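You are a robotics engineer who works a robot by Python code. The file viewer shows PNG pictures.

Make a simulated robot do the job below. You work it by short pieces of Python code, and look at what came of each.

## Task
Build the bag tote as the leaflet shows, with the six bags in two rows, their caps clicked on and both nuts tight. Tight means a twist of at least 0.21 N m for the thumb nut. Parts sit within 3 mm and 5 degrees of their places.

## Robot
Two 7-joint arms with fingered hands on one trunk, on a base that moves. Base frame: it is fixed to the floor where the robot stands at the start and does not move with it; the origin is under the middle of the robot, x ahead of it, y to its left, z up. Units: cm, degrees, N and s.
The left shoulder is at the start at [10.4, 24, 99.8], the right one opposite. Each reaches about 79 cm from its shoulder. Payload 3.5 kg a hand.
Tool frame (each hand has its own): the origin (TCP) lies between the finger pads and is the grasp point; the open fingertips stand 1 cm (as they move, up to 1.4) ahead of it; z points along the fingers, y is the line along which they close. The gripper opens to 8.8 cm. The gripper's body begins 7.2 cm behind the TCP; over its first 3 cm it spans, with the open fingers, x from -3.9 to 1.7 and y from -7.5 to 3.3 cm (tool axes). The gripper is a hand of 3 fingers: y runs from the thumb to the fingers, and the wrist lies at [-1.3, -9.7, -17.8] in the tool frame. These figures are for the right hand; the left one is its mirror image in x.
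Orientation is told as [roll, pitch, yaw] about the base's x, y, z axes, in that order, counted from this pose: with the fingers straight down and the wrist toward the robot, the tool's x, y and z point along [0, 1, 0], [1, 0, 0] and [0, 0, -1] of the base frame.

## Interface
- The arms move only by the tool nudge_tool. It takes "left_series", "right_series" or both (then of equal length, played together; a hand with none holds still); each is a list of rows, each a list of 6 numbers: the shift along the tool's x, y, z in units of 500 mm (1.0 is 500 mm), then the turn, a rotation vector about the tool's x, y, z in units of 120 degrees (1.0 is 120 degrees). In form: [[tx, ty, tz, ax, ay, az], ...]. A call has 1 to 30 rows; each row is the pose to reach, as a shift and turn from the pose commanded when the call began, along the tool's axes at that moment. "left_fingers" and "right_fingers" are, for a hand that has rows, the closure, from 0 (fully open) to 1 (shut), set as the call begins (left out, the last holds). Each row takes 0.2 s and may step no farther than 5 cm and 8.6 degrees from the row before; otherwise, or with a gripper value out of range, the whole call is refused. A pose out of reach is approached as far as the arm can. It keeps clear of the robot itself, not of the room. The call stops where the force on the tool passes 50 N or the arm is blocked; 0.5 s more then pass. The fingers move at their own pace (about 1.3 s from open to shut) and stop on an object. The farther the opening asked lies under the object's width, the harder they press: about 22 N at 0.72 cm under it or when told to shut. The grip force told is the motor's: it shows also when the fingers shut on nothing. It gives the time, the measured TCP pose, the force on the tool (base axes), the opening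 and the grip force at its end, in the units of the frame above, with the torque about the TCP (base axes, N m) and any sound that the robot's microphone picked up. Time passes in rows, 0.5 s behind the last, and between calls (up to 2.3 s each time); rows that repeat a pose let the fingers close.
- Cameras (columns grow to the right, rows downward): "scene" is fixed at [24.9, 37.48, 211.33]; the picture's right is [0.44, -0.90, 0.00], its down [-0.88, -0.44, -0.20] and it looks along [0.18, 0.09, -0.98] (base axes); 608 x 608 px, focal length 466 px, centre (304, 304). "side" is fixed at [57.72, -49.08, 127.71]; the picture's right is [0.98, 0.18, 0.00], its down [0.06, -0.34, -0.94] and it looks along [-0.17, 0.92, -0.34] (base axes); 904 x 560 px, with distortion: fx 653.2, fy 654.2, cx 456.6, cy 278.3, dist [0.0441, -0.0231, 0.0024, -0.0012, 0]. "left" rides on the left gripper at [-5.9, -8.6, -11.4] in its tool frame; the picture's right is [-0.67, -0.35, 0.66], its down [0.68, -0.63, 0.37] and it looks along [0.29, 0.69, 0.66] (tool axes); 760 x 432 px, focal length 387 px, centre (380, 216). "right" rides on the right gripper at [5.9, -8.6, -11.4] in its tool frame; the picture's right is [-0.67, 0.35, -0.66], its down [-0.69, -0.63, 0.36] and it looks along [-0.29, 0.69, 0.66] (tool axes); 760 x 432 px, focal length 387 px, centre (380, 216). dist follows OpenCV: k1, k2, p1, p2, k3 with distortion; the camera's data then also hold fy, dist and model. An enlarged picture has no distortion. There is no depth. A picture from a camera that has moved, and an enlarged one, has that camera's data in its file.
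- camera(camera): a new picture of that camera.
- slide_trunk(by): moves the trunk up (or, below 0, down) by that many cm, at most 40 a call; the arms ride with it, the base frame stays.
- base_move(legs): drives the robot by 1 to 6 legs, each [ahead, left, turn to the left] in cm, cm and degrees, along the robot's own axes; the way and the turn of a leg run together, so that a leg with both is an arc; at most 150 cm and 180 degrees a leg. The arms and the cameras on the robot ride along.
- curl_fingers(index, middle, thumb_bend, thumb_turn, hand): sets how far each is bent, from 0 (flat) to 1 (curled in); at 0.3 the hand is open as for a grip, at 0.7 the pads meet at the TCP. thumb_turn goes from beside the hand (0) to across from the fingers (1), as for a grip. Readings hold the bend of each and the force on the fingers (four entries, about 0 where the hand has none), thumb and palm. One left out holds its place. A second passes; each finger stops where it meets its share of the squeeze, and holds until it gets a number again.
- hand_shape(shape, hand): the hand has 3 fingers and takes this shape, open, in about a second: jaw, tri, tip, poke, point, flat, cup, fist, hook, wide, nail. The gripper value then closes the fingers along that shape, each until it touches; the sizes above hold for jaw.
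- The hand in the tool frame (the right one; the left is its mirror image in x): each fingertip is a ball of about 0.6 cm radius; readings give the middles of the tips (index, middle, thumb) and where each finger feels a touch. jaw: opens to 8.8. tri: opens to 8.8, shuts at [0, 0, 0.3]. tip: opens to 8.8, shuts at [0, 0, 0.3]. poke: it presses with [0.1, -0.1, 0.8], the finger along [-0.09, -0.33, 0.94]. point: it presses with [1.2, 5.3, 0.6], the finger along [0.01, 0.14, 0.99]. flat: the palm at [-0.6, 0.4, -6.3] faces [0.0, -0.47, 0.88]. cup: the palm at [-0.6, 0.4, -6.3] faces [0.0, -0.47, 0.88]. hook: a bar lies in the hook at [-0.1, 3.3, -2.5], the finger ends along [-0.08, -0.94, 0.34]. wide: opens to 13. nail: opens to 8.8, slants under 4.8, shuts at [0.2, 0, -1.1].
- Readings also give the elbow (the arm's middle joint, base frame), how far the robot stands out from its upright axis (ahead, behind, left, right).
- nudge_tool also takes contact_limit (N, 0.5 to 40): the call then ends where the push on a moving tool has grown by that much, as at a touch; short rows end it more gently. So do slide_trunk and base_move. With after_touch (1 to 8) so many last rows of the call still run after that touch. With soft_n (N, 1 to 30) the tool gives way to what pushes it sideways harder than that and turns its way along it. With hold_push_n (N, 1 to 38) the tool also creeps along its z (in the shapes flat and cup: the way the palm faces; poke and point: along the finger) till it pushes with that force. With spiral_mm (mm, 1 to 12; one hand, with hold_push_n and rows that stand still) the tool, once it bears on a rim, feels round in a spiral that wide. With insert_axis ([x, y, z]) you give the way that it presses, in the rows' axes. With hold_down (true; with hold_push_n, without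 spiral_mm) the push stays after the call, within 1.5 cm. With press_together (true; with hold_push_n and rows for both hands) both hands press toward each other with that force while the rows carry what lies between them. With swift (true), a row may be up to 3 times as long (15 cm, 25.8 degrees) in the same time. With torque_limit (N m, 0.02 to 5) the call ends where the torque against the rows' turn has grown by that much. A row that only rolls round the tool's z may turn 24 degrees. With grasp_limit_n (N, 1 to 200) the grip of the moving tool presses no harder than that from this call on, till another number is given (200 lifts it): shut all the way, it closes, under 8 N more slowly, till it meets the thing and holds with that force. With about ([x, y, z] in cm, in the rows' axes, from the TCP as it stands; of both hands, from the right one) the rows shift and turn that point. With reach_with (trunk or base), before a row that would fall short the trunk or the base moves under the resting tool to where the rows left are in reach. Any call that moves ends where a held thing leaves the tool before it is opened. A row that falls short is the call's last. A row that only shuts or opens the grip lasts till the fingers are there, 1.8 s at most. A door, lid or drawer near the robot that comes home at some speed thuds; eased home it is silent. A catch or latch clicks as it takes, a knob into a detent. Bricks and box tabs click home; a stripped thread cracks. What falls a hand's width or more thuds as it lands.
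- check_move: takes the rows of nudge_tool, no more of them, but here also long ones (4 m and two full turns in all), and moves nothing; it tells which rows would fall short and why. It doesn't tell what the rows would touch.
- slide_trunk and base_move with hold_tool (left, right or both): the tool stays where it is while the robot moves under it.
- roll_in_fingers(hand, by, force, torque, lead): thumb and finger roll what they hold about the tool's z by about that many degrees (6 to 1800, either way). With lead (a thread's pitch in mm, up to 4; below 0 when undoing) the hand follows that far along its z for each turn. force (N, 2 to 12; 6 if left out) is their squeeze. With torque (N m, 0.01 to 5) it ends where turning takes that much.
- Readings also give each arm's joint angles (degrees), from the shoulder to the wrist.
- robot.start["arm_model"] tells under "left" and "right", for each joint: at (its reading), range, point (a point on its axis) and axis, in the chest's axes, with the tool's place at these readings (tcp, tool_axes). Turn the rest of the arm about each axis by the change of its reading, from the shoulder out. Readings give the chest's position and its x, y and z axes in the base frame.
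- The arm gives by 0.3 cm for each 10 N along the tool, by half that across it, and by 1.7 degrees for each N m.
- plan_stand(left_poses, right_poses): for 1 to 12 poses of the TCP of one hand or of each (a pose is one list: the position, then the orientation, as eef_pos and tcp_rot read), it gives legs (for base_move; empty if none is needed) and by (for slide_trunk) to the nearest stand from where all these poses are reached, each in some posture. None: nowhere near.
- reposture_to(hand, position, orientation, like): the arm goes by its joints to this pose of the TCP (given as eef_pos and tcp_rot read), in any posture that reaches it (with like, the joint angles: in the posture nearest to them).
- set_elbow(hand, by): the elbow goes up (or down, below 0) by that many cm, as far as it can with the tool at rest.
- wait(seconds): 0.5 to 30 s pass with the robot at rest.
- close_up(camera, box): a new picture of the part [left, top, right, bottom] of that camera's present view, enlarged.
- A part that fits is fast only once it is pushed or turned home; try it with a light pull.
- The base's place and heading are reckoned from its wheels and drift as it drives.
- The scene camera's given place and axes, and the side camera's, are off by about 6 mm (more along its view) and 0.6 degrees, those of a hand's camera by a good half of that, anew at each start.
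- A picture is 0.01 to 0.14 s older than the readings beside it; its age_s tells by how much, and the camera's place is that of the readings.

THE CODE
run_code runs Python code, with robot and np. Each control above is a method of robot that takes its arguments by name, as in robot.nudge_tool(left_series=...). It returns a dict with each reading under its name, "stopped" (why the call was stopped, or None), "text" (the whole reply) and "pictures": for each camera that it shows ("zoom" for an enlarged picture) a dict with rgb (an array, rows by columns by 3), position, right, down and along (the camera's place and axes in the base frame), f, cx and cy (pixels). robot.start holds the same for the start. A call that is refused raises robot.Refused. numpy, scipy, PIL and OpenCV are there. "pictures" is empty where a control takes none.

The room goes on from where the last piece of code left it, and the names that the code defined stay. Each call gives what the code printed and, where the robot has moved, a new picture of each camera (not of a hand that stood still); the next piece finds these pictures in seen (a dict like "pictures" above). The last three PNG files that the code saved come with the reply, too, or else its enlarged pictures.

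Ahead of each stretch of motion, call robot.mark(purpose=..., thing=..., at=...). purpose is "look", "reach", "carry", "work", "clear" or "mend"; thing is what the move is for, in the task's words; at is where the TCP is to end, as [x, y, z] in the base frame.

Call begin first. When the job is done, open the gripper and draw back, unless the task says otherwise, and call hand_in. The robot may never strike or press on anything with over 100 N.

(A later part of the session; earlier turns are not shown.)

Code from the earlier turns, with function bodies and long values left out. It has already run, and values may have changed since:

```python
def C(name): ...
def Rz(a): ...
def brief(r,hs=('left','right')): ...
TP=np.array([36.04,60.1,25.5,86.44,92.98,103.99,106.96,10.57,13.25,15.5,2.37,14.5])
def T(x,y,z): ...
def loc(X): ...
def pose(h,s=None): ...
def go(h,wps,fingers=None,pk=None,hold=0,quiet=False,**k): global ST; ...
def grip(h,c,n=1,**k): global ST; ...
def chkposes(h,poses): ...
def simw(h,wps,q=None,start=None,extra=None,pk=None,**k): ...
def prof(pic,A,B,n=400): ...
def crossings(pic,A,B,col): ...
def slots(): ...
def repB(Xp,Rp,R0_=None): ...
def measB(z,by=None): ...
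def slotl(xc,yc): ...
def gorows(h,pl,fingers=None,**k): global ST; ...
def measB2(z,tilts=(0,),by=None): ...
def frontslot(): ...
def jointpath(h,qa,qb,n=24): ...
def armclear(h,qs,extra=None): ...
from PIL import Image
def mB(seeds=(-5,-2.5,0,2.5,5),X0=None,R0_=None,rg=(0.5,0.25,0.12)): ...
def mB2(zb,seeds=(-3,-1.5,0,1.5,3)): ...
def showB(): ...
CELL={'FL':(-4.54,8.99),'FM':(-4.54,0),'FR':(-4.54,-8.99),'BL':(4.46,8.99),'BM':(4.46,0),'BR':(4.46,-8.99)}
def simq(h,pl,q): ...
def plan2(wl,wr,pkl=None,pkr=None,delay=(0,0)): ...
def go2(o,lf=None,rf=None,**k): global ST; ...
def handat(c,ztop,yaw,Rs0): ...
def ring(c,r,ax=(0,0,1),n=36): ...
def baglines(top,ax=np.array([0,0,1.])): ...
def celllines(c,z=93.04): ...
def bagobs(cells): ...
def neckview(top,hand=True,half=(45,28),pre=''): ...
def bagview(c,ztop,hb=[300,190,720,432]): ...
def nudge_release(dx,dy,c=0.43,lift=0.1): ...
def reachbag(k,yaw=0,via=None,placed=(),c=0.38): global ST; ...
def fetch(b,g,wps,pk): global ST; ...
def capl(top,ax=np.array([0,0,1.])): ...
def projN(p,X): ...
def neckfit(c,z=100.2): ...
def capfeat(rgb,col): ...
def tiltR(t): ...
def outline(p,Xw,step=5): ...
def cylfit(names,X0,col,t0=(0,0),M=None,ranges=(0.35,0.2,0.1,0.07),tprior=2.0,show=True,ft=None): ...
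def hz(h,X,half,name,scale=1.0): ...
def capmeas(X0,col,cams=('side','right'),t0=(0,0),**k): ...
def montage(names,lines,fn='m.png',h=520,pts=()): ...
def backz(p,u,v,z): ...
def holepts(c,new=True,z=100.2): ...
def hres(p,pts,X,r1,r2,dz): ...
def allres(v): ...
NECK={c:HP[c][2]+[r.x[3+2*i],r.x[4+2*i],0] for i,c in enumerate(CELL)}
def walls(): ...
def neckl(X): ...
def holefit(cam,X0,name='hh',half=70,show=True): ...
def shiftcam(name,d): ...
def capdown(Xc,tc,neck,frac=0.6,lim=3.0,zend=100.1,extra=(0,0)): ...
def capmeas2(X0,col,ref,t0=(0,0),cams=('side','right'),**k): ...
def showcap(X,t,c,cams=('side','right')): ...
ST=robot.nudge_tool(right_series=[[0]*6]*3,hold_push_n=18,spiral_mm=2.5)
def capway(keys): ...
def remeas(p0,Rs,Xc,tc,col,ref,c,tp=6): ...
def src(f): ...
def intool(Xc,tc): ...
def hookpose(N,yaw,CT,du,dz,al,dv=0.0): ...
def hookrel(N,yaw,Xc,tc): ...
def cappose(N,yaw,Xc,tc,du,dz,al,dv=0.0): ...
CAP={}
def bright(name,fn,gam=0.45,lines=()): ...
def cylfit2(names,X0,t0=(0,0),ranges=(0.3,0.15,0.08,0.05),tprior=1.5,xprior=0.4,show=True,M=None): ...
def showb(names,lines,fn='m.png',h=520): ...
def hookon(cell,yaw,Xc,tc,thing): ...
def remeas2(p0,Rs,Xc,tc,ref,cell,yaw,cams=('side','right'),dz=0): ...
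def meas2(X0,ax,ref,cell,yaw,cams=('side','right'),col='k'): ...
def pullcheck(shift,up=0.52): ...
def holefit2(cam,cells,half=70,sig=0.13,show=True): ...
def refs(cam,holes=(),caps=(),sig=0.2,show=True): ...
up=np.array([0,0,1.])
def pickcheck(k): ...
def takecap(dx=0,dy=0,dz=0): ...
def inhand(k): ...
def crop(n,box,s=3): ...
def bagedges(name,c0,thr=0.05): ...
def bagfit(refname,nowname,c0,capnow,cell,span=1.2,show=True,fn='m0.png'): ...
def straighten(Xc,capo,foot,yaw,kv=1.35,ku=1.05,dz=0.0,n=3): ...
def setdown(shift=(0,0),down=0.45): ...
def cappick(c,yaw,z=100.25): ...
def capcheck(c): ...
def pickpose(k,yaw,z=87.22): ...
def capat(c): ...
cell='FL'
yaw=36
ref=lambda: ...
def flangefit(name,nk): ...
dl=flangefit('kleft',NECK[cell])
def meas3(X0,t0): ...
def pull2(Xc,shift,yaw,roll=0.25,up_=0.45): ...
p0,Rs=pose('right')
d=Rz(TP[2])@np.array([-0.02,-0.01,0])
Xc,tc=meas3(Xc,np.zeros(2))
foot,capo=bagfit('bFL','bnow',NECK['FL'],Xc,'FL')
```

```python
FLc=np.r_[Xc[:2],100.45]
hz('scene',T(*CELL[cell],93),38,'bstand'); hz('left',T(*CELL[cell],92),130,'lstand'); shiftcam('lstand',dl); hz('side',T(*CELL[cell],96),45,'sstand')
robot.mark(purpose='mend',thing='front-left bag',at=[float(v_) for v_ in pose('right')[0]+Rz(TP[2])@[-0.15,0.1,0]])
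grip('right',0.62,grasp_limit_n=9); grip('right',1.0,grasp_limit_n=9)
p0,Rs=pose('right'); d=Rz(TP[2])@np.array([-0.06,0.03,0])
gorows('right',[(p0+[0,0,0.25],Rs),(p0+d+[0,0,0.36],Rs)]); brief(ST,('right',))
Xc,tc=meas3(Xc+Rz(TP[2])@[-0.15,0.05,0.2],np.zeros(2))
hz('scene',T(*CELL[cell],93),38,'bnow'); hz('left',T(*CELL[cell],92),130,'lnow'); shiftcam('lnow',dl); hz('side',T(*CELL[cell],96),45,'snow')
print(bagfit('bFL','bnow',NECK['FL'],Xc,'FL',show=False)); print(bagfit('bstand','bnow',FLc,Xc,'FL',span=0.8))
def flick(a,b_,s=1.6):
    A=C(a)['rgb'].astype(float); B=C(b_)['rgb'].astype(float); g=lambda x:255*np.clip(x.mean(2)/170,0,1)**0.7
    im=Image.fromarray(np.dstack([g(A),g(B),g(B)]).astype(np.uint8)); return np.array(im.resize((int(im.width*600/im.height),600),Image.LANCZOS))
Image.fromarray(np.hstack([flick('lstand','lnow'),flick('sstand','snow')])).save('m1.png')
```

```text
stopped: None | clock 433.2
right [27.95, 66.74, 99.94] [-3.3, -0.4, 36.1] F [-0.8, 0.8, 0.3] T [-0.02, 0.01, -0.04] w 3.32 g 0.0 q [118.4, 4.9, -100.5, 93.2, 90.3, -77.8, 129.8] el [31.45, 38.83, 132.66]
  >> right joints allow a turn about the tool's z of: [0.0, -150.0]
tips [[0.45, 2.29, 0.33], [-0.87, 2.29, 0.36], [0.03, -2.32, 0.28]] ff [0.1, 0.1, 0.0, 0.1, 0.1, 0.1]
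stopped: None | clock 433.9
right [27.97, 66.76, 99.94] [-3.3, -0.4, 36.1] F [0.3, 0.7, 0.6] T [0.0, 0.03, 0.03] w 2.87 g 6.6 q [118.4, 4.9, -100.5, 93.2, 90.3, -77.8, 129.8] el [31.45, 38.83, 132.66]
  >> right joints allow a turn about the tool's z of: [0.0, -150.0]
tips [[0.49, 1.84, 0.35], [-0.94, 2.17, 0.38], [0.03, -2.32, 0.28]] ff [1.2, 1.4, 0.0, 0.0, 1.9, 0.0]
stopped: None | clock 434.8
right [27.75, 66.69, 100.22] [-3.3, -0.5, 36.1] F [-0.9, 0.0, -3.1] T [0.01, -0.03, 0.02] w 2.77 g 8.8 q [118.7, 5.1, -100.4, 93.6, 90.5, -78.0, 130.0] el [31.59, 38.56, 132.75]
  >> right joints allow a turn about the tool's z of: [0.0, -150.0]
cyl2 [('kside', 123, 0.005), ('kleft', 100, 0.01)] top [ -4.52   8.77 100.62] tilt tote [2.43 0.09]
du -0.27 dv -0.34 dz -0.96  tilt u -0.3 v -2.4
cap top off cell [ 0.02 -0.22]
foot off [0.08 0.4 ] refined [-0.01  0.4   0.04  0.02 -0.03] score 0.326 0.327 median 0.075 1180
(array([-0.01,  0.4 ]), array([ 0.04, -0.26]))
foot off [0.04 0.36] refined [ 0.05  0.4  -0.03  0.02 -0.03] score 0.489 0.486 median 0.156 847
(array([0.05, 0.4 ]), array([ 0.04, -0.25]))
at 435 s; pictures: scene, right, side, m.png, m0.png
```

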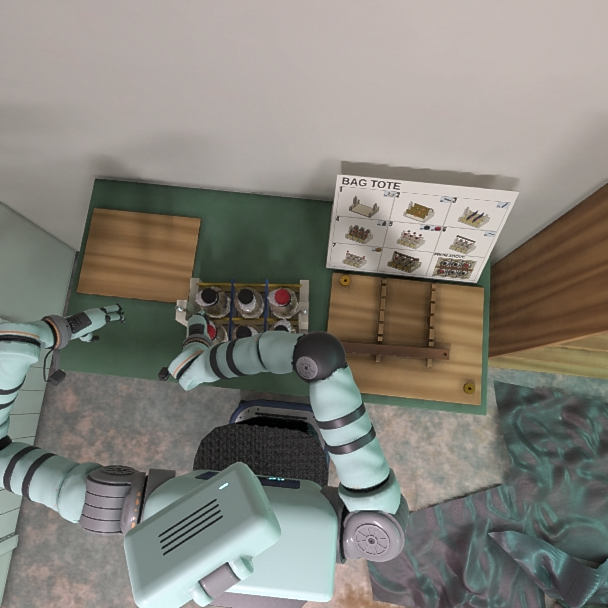

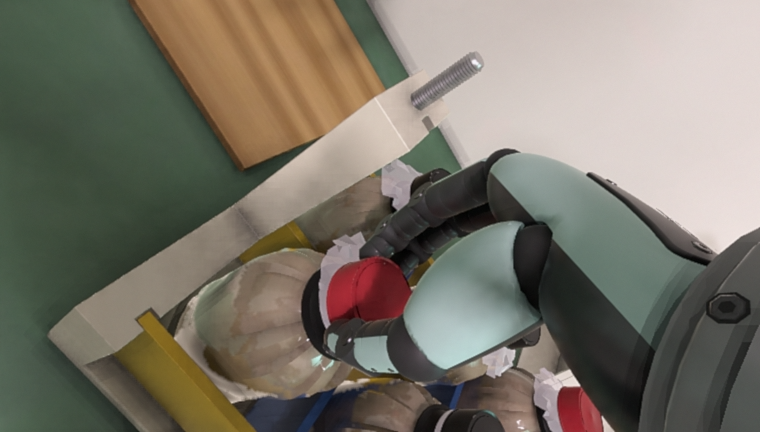

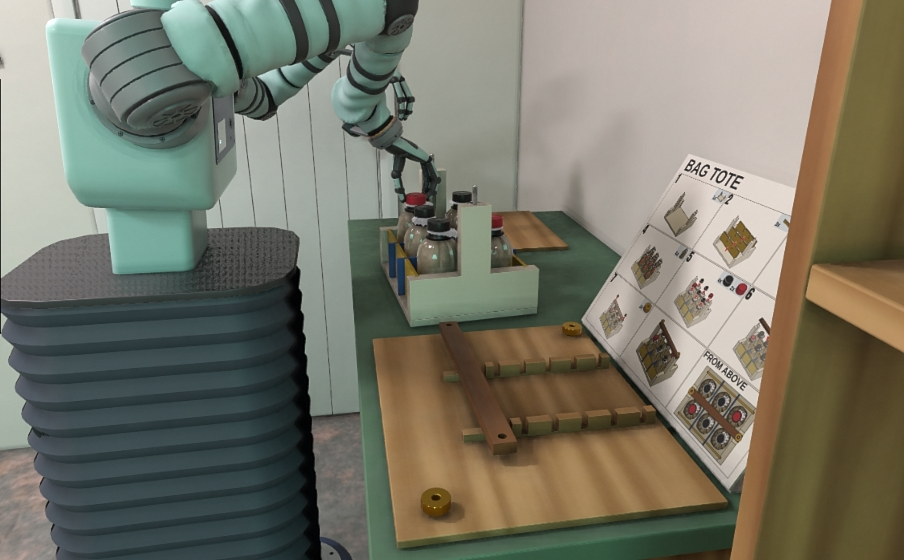

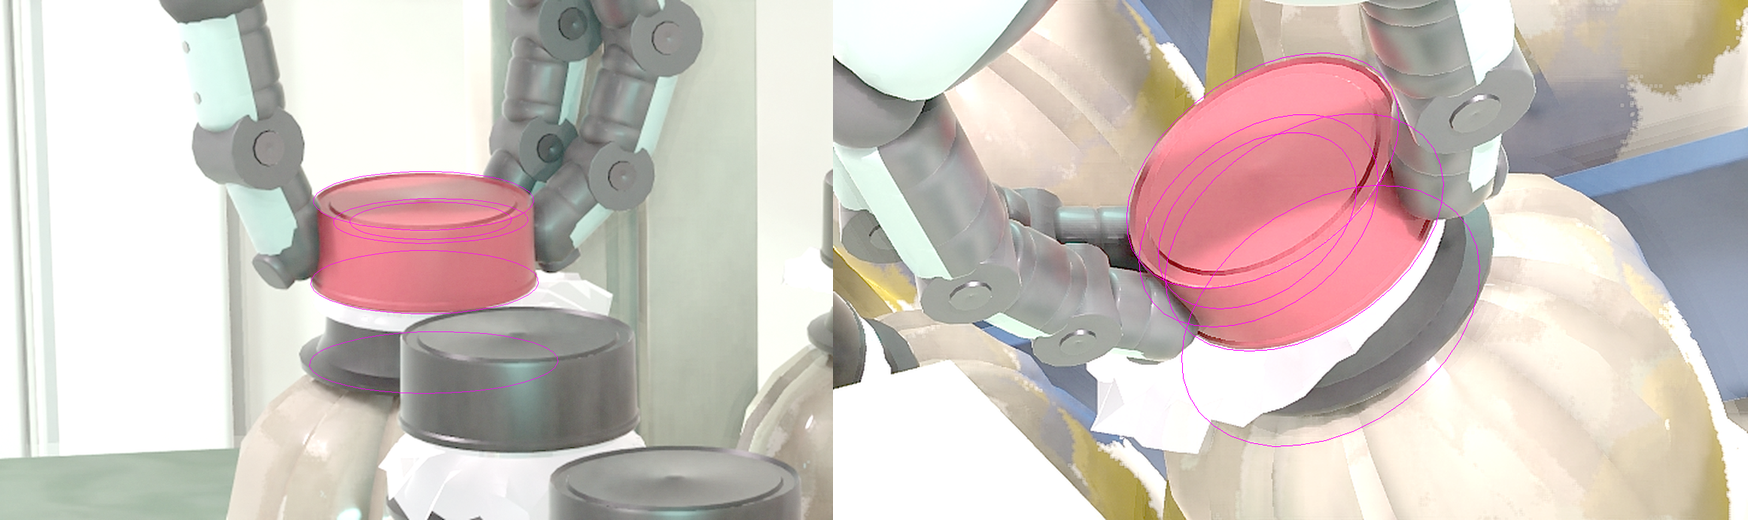

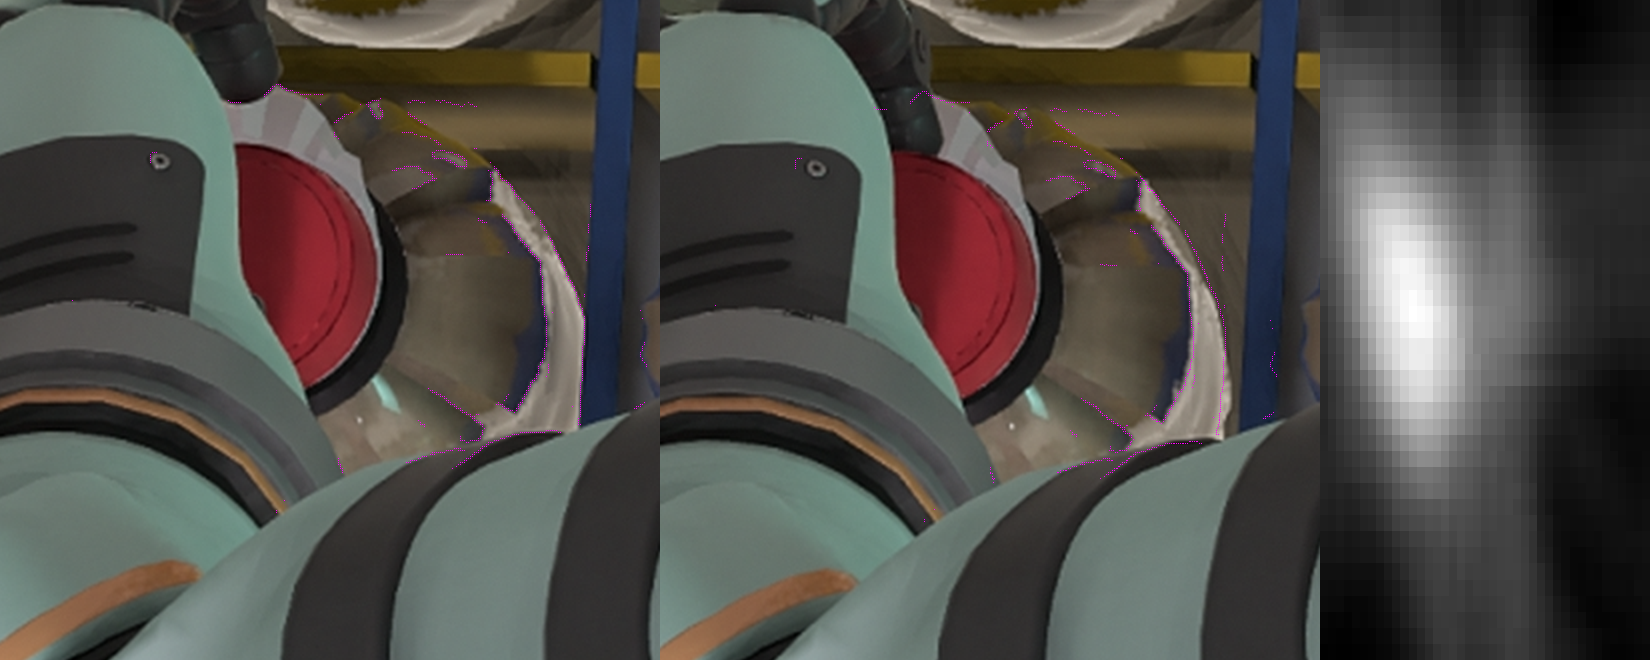

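```python
def footfromtilt(X,t): 
    f=loc(X-14*(tiltR(t)@up))[:2]-CELL[cell]; print('foot by tilt',f.round(2)); return f
footfromtilt(Xc,tc)
p0,Rs=pose('right'); pl=straighten(Xc,(0.0,-0.06),np.array([0.0,0.2]),yaw,kv=1.55,ku=1.0,dz=0.04,n=2)
gorows('right',pl); brief(ST,('right',))
Xc,tc=meas3(Xc+Rz(TP[2])@[0,0.05,0.04],tc*0.5); footfromtilt(Xc,tc)
hz('scene',T(*CELL[cell],93),38,'bnow'); print(bagfit('bstand','bnow',FLc,Xc,'FL',span=0.8))
```

```text
foot by tilt [-0.01  0.37]
stopped: None | clock 435.7
right [27.83, 66.73, 100.37] [-5.0, 0.2, 36.1] F [0.6, -0.4, -2.3] T [0.03, 0.03, -0.02] w 2.8 g 9.0 q [119.2, 4.1, -100.2, 92.2, 92.8, -79.1, 128.3] el [31.02, 38.83, 132.84]
  >> right joints allow a turn about the tool's z of: [0.0, -140.0]
cyl2 [('kside', 120, 0.005), ('kleft', 94, 0.009)] top [ -4.53   8.83 100.7 ] tilt tote [1.87 0.17]
du -0.27 dv -0.29 dz -0.88  tilt u -0.2 v -1.9
cap top off cell [ 0.01 -0.16]
foot by tilt [-0.04  0.3 ]
foot off [0.08 0.32] refined [ 0.01  0.36  0.04  0.03 -0.04] score 0.425 0.423 median 0.154 847
(array([0.01, 0.36]), array([ 0.03, -0.19]))
at 436 s; pictures: scene, side, m.png, m0.png
```

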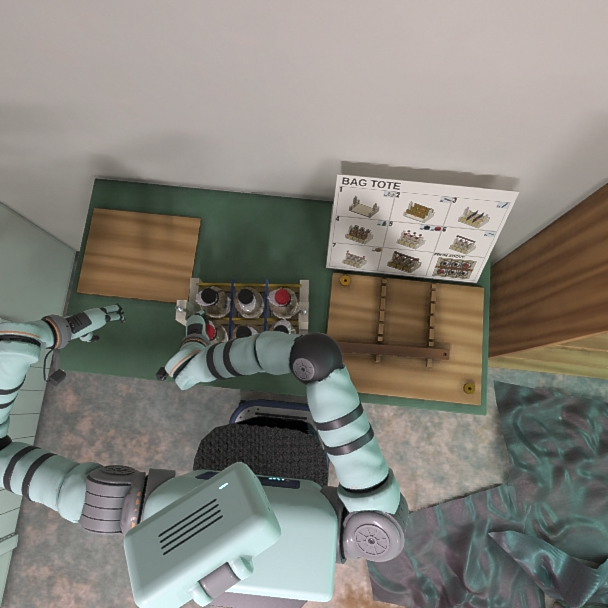

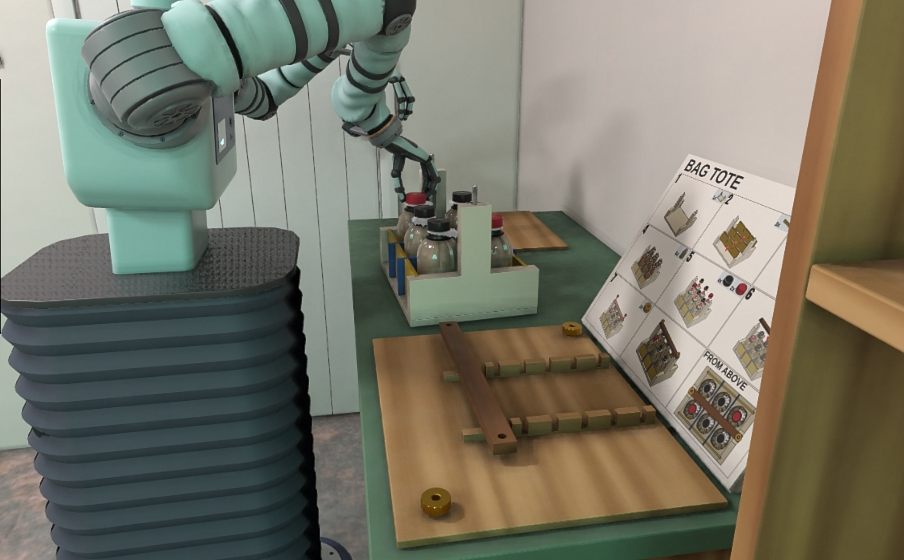

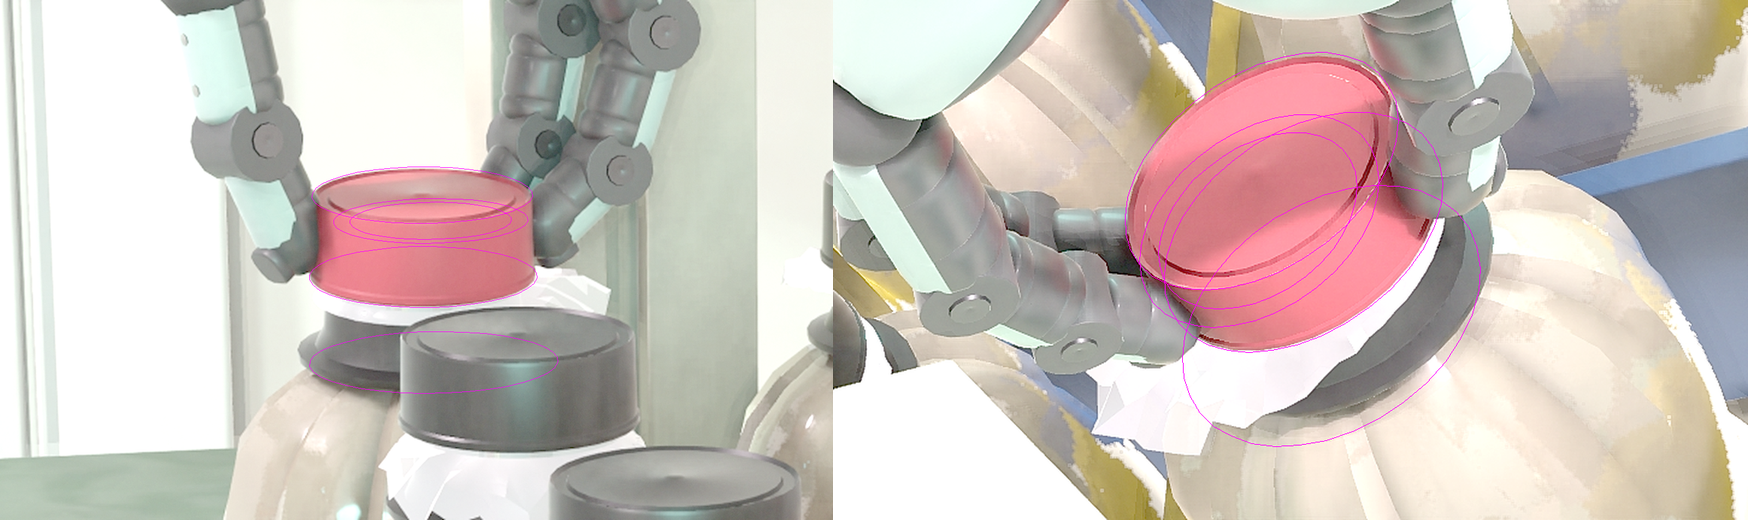

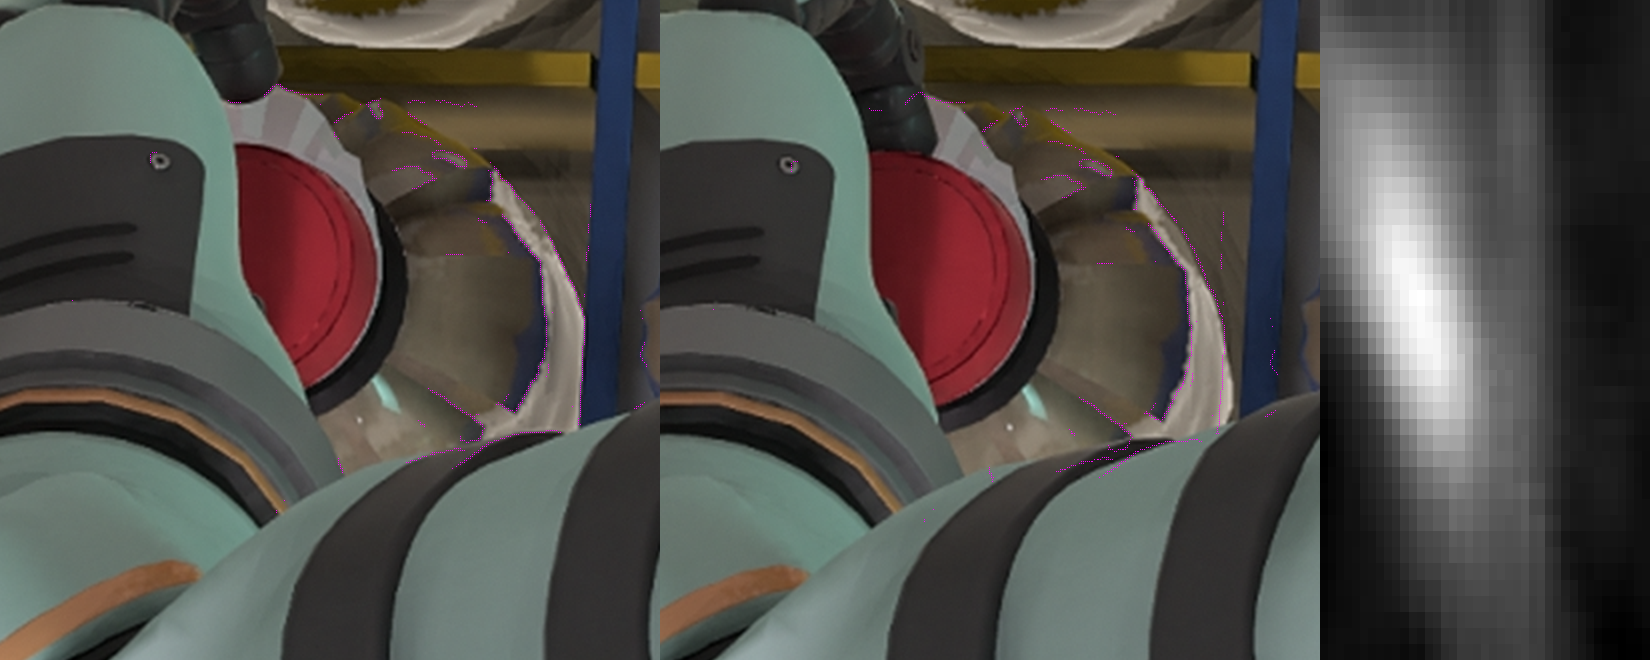

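```python
p0,Rs=pose('right'); pl=straighten(Xc,(0.0,-0.05),np.array([-0.02,0.3]),yaw,kv=1.6,ku=1.0,dz=-0.04,n=2)
gorows('right',pl); brief(ST,('right',))
Xc,tc=meas3(Xc+Rz(TP[2])@[0,0.05,0.0],tc*0.4); footfromtilt(Xc,tc)
hz('scene',T(*CELL[cell],93),38,'bnow'); print(bagfit('bstand','bnow',FLc,Xc,'FL',span=0.8))
```

```text
stopped: None | clock 436.5
right [27.55, 66.93, 100.13] [-7.3, 0.2, 36.1] F [0.0, 0.0, -2.9] T [0.05, 0.02, -0.03] w 2.8 g 8.6 q [119.9, 2.5, -100.5, 90.4, 94.9, -80.6, 127.0] el [30.38, 39.47, 132.97]
  >> right joints allow a turn about the tool's z of: [0.0, -140.0]
cyl2 [('kside', 121, 0.005), ('kleft', 101, 0.01)] top [ -4.57   8.95 100.63] tilt tote [0.78 0.05]
du -0.28 dv -0.19 dz -0.95  tilt u -0.1 v -0.8
cap top off cell [-0.03 -0.04]
foot by tilt [-0.04  0.15]
foot off [-0.04  0.12] refined [-0.03  0.13  0.04  0.03  0.01] score 0.451 0.453 median 0.156 847
(array([-0.03,  0.13]), array([ 0.  , -0.02]))
at 437 s; pictures: scene, side, m.png, m0.png
```

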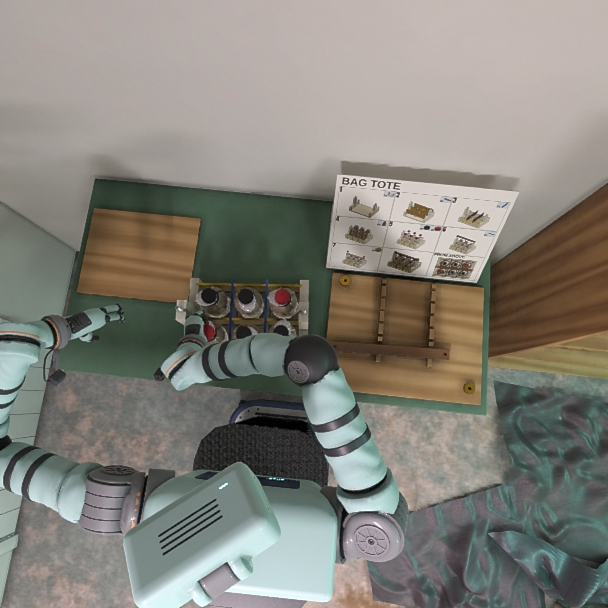

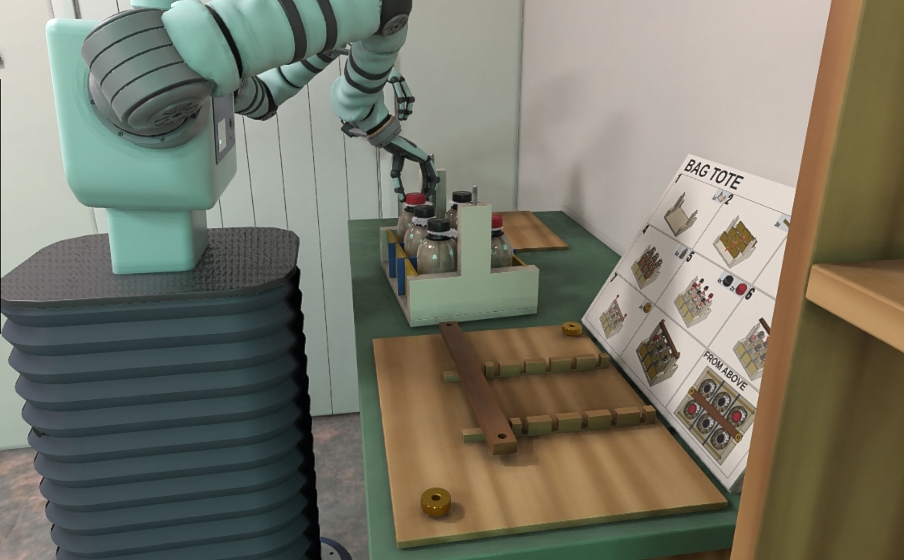

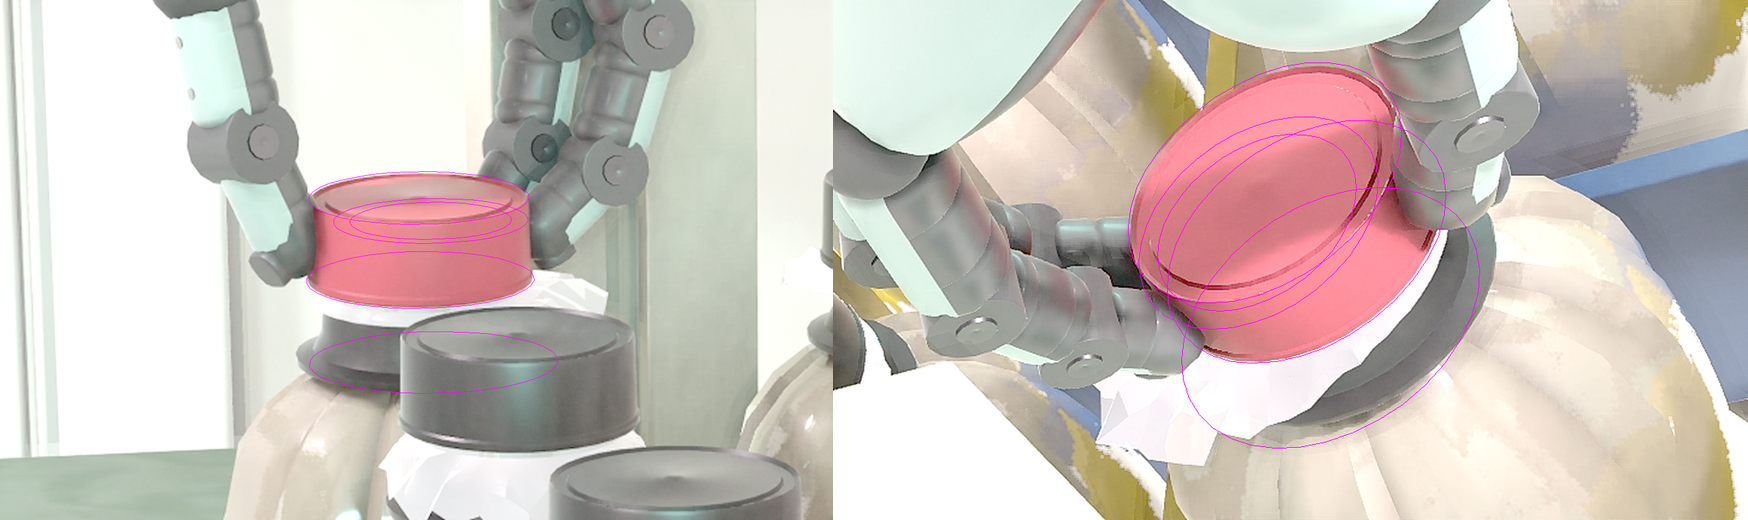

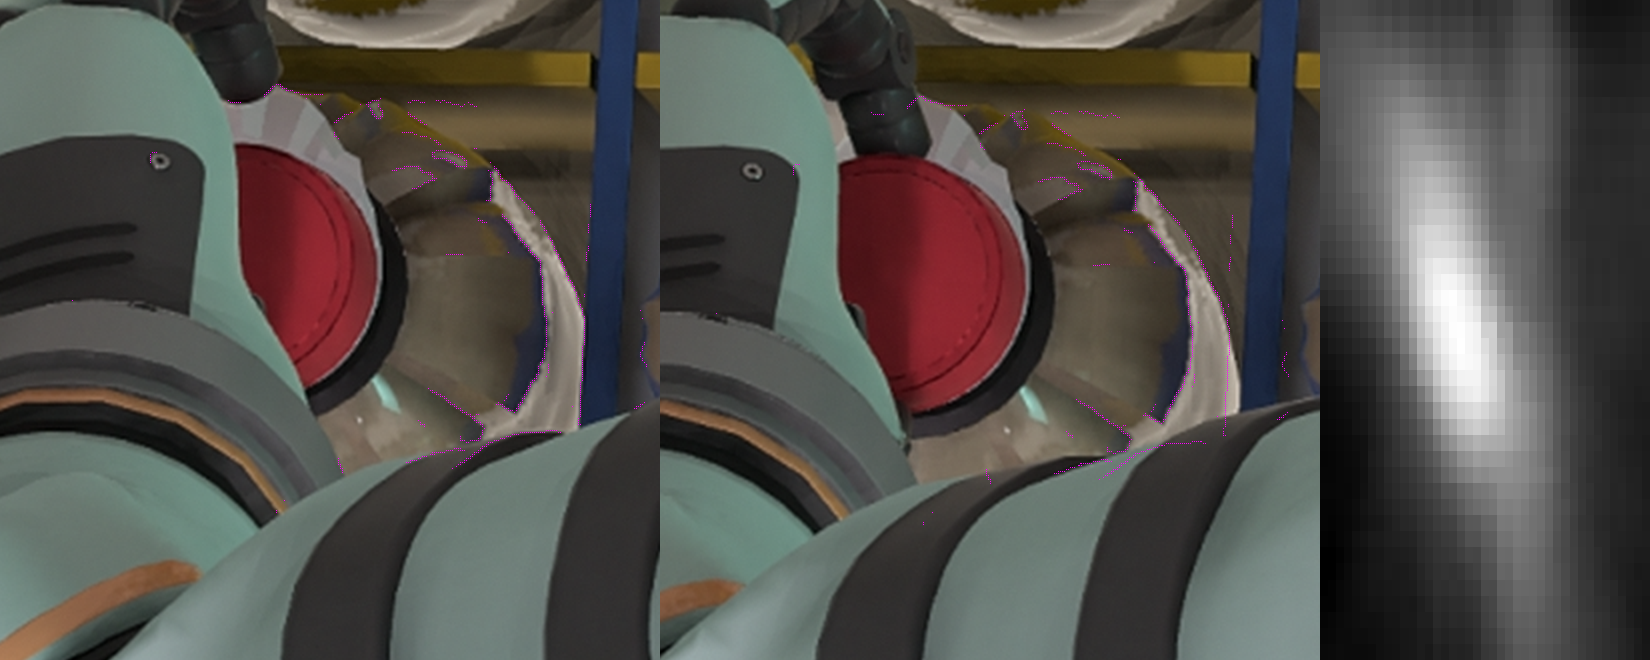

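```python
p0,Rs=pose('right')
gorows('right',[(p0-[0,0,0.15],Rs),(p0-[0,0,0.27],Rs)]); brief(ST,('right',))
robot.mark(purpose='clear',thing='red cap',at=[float(v_) for v_ in pose('right')[0]+[0,0,3.2]])
grip('right',0.42)
Xc,tc=meas3(Xc-[0,0,0.17],np.zeros(2)); footfromtilt(Xc,tc)
```

```text
stopped: None | clock 437.4
right [27.62, 66.85, 99.95] [-7.3, 0.2, 36.1] F [0.4, 0.1, -0.7] T [0.0, 0.03, 0.01] w 2.8 g 6.1 q [119.7, 2.4, -100.6, 90.4, 94.6, -80.5, 127.2] el [30.06, 39.46, 132.68]
  >> right joints allow a turn about the tool's z of: [0.0, -140.0]
stopped: None | clock 438.9
right [27.63, 66.88, 99.98] [-7.3, 0.2, 36.1] F [0.0, 0.8, -0.5] T [0.01, 0.02, -0.02] w 5.01 g 0.1 q [119.7, 2.4, -100.6, 90.3, 94.7, -80.6, 127.1] el [30.06, 39.46, 132.68]
  >> right joints allow a turn about the tool's z of: [0.0, -140.0]
tips [[0.53, 3.15, 0.23], [-0.97, 3.09, 0.2], [-0.06, -3.18, 0.27]] ff [0.1, 0.0, 0.1, 0.0, 0.0, 0.1]
cyl2 [('kside', 117, 0.005), ('kleft', 107, 0.009)] top [ -4.56   8.96 100.45] tilt tote [0.49 0.19]
du -0.28 dv -0.19 dz -1.13  tilt u 0.1 v -0.5
cap top off cell [-0.02 -0.03]
foot by tilt [-0.07  0.09]
at 439 s; pictures: scene, right, side, m.png
```

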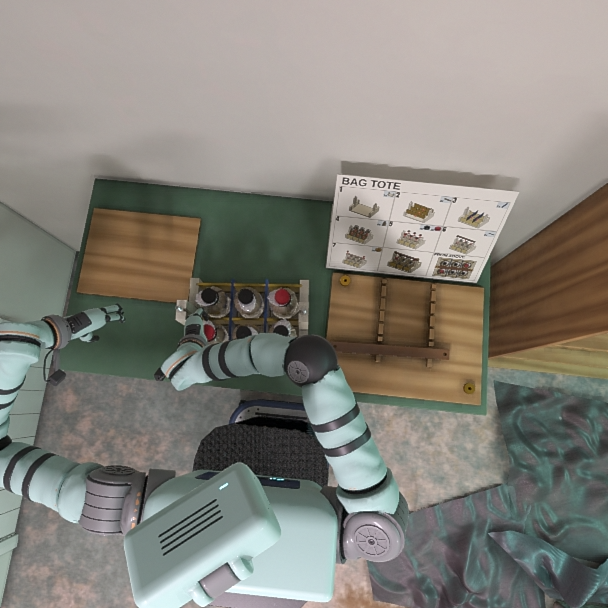

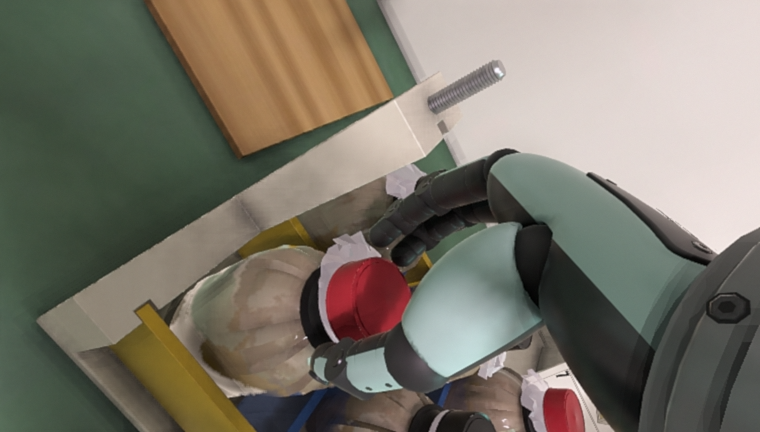

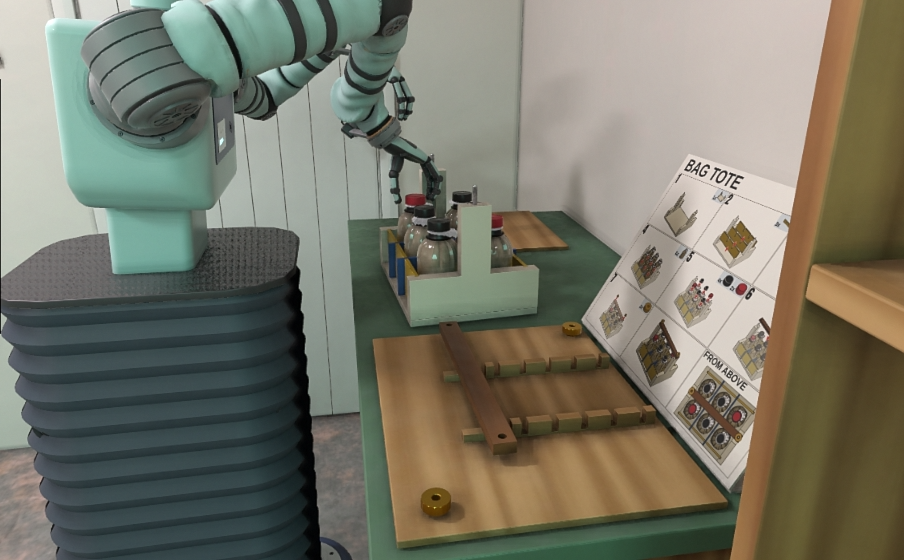

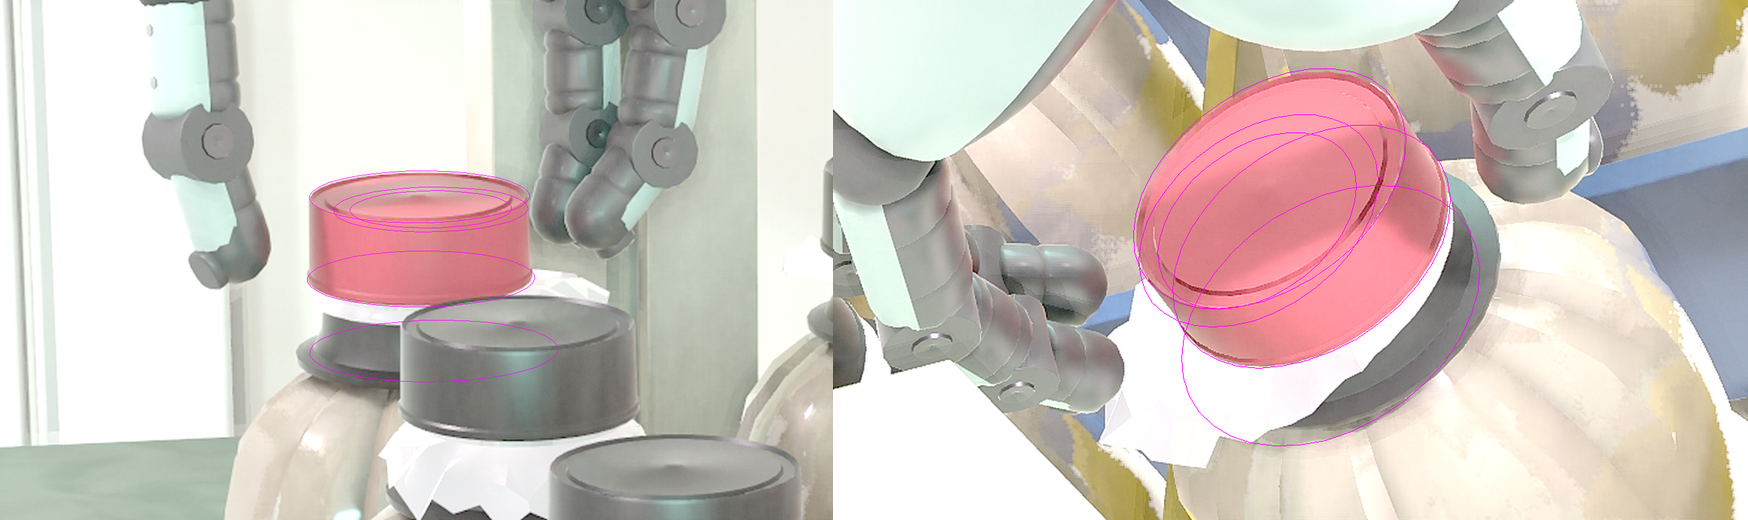

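```python
p0,Rs=pose('right'); cell='FM'; yaw=40; NB=NECK[cell]-[0,0,0.04]
pp=cappick('FM',yaw,100.3); wps=[(p0+[0,0,3.2],Rs),(pp[0]+[0,0,3.2],pp[1]),pp]; pk=dict(blend=[2,2],vmax=3.0,vend=0.3,vstart=0.4,acc=0.9)
hz('left',CAP['FM']-[0,0,1.2],70,'kleft'); X,t=cylfit2(['kleft'],CAP['FM'],tprior=0.05,xprior=0.1); dlm=X-CAP['FM']; print(dlm,dl)
robot.mark(purpose='mend',thing='front-middle bag',at=[float(v_) for v_ in pp[0]])
go('right',wps,pk=pk); print(pose('right')[0]-pp[0])
capcheck('FM')
CAP['FL']=capat('FL')
hz('left',CAP['FM']-[0,0,1.2],70,'kleft'); shiftcam('kleft',dlm); showb(['kleft'],capl(CAP['FM'],up),'m0.png')
hz('scene',T(*CELL[cell],93),38,'bstand')
```

```text
cyl2 [('kleft', 27, 0.006)] top [ -4.73   0.07 100.43] tilt tote [-0. -0.]
[ 0.06  0.07 -0.02] [ 0.03  0.07 -0.01]
stopped: None | clock 441.1
right [31.59, 58.37, 100.62] [-0.3, -0.3, 40.1] F [0.2, -0.1, -0.3] T [0.0, -0.03, 0.0] w 5.09 g 0.1 q [113.9, 24.0, -102.5, 114.6, 77.7, -74.5, 131.2] el [37.18, 30.17, 133.61]
  >> right joints allow a turn about the tool's z of: [50.0, -50.0]
[0.11 0.   0.32]
cyl2 [('kright', 111, 0.004)] top [ -4.67  -0.03 100.4 ] tilt tote [0. 0.]
in tool: known [-0.13 -0.01  0.17] seen [-0.17  0.04  0.12]
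FL cap off [-0.05  0.  ]
at 441 s; pictures: scene, right, side, m.png, m0.png
```

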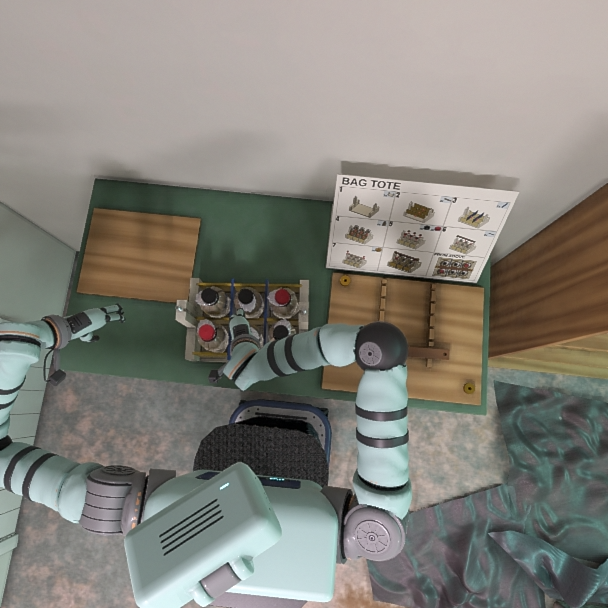

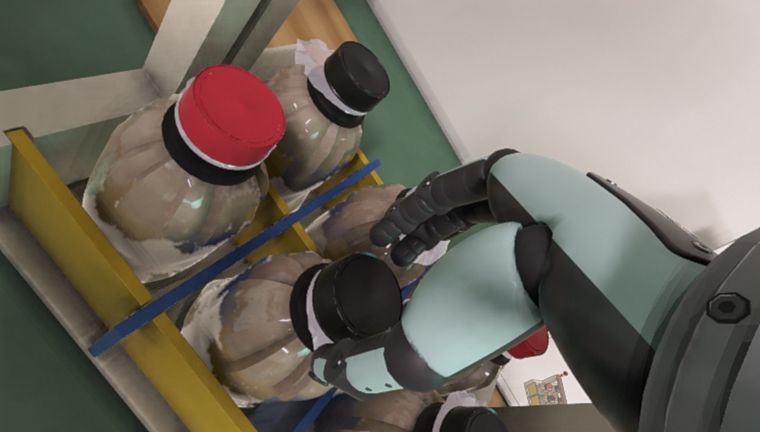

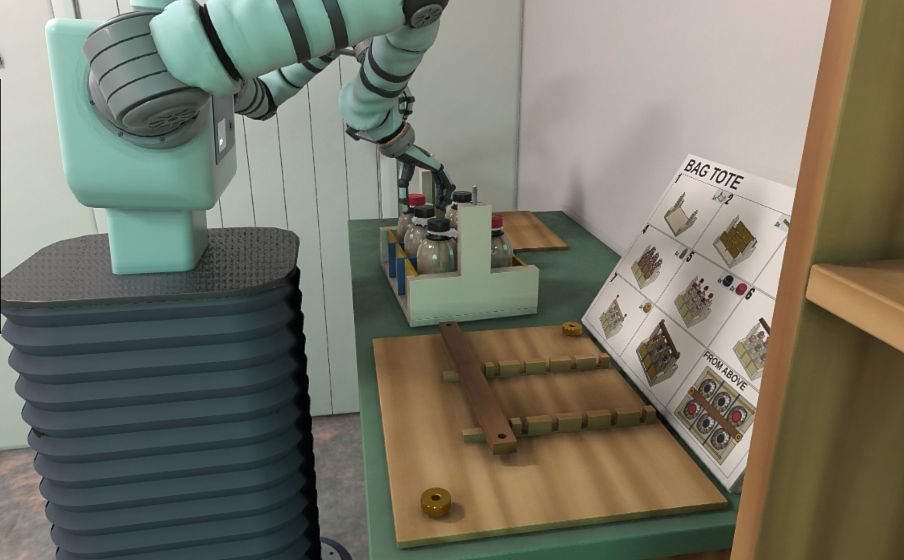

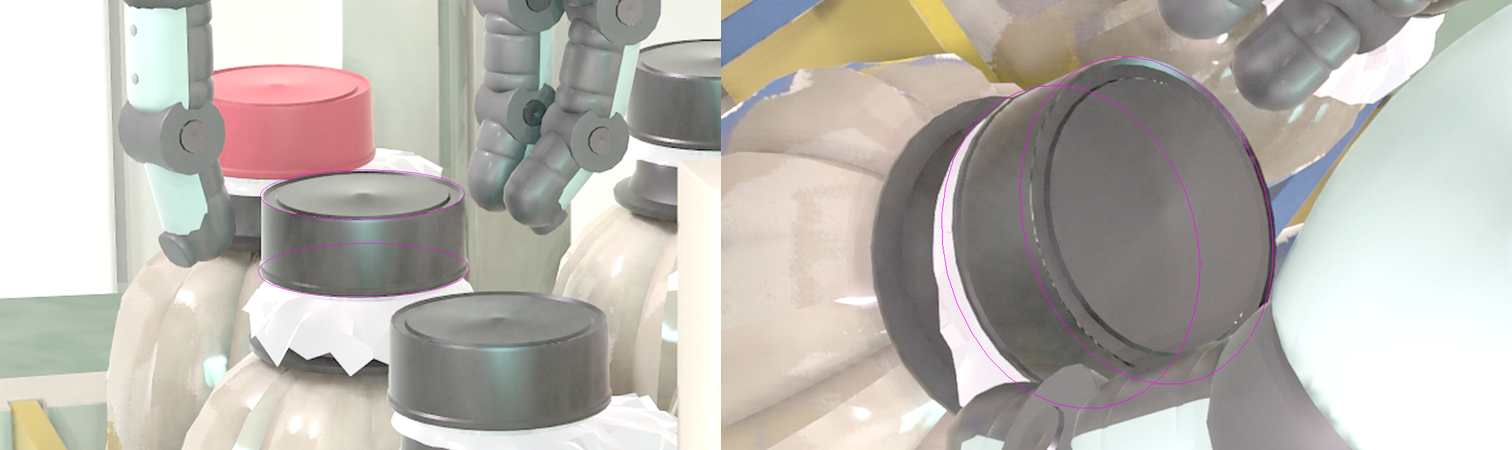

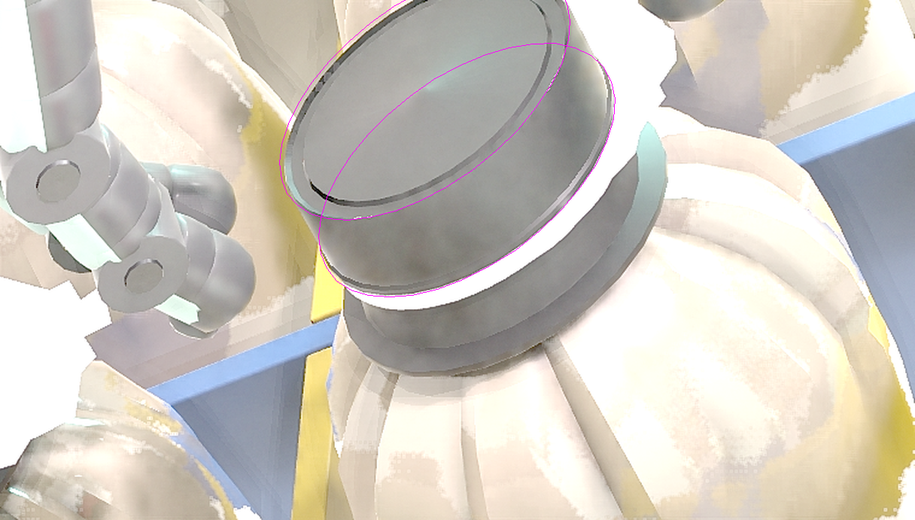

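```python
p0,Rs=pose('right'); gorows('right',[(p0-[0,0,0.3],Rs),(p0-[0,0,0.48],Rs)])
grip('right',0.62,grasp_limit_n=9); grip('right',1.0,grasp_limit_n=9)
p0,Rs=pull2(CAP['FM'],(0.17,-0.02),yaw,0.3,0.38)
ref=lambda:refs('right',[],['FL','BL'])
Xc,tc=meas2(CAP['FM']+Rz(TP[2])@[0.22,0,0.2],up,ref,cell,yaw); footfromtilt(Xc,tc)
hz('scene',T(*CELL[cell],93),38,'bnow'); print(bagfit('bFM','bnow',CAP['FM'],Xc,'FM',span=0.8))
```

```text
stopped: None | clock 443.1
right [31.53, 58.32, 100.0] [-0.4, -0.2, 40.1] F [-0.7, 0.9, 0.3] T [0.01, -0.04, 0.0] w 3.31 g 0.0 q [113.3, 23.5, -102.9, 114.5, 76.9, -74.7, 131.8] el [37.67, 30.48, 133.44]
  >> right joints allow a turn about the tool's z of: [50.0, -50.0]
tips [[0.54, 2.34, 0.39], [-0.9, 2.18, 0.26], [0.01, -2.34, 0.32]] ff [0.5, 0.5, 0.0, 0.0, 0.4, 0.0]
stopped: None | clock 443.8
right [31.55, 58.31, 99.99] [-0.4, -0.2, 40.1] F [-0.2, 0.4, 0.0] T [0.02, -0.02, 0.02] w 3.16 g 6.1 q [113.3, 23.5, -102.9, 114.5, 76.9, -74.7, 131.8] el [37.67, 30.48, 133.44]
  >> right joints allow a turn about the tool's z of: [50.0, -50.0]
tips [[0.54, 2.23, 0.28], [-0.9, 2.18, 0.26], [-0.05, -2.17, 0.25]] ff [2.6, 1.7, 0.0, 0.0, 3.8, 0.0]
stopped: None | clock 445.1
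right [31.74, 58.43, 100.18] [-2.2, 0.0, 40.2] F [-0.3, 0.3, -2.3] T [-0.03, 0.02, -0.03] w 2.96 g 9.3 q [114.6, 22.5, -102.9, 113.4, 79.3, -75.5, 130.5] el [37.0, 30.95, 133.92]
  >> right joints allow a turn about the tool's z of: [40.0, -50.0]
refs [('FL', 0.01), ('BL', 0.01)] seen minus known [ 0.06  0.01 -0.05]
cyl2 [('kside', 110, 0.007), ('kright', 99, 0.008)] top [ -4.67   0.03 100.7 ] tilt tote [-0.91  0.17]
du -0.17 dv 0.21 dz -0.88  tilt u 0.4 v 0.8
cap top off cell [-0.13  0.03]
foot by tilt [-0.17 -0.19]
foot off [-0.4  -0.48] refined [-0.38 -0.39  0.12 -0.01 -0.06] score 0.168 0.169 median 0.07 1160
(array([-0.38, -0.39]), array([-0.13, -0.03]))
at 446 s; pictures: scene, right, side, m.png, m0.png
```

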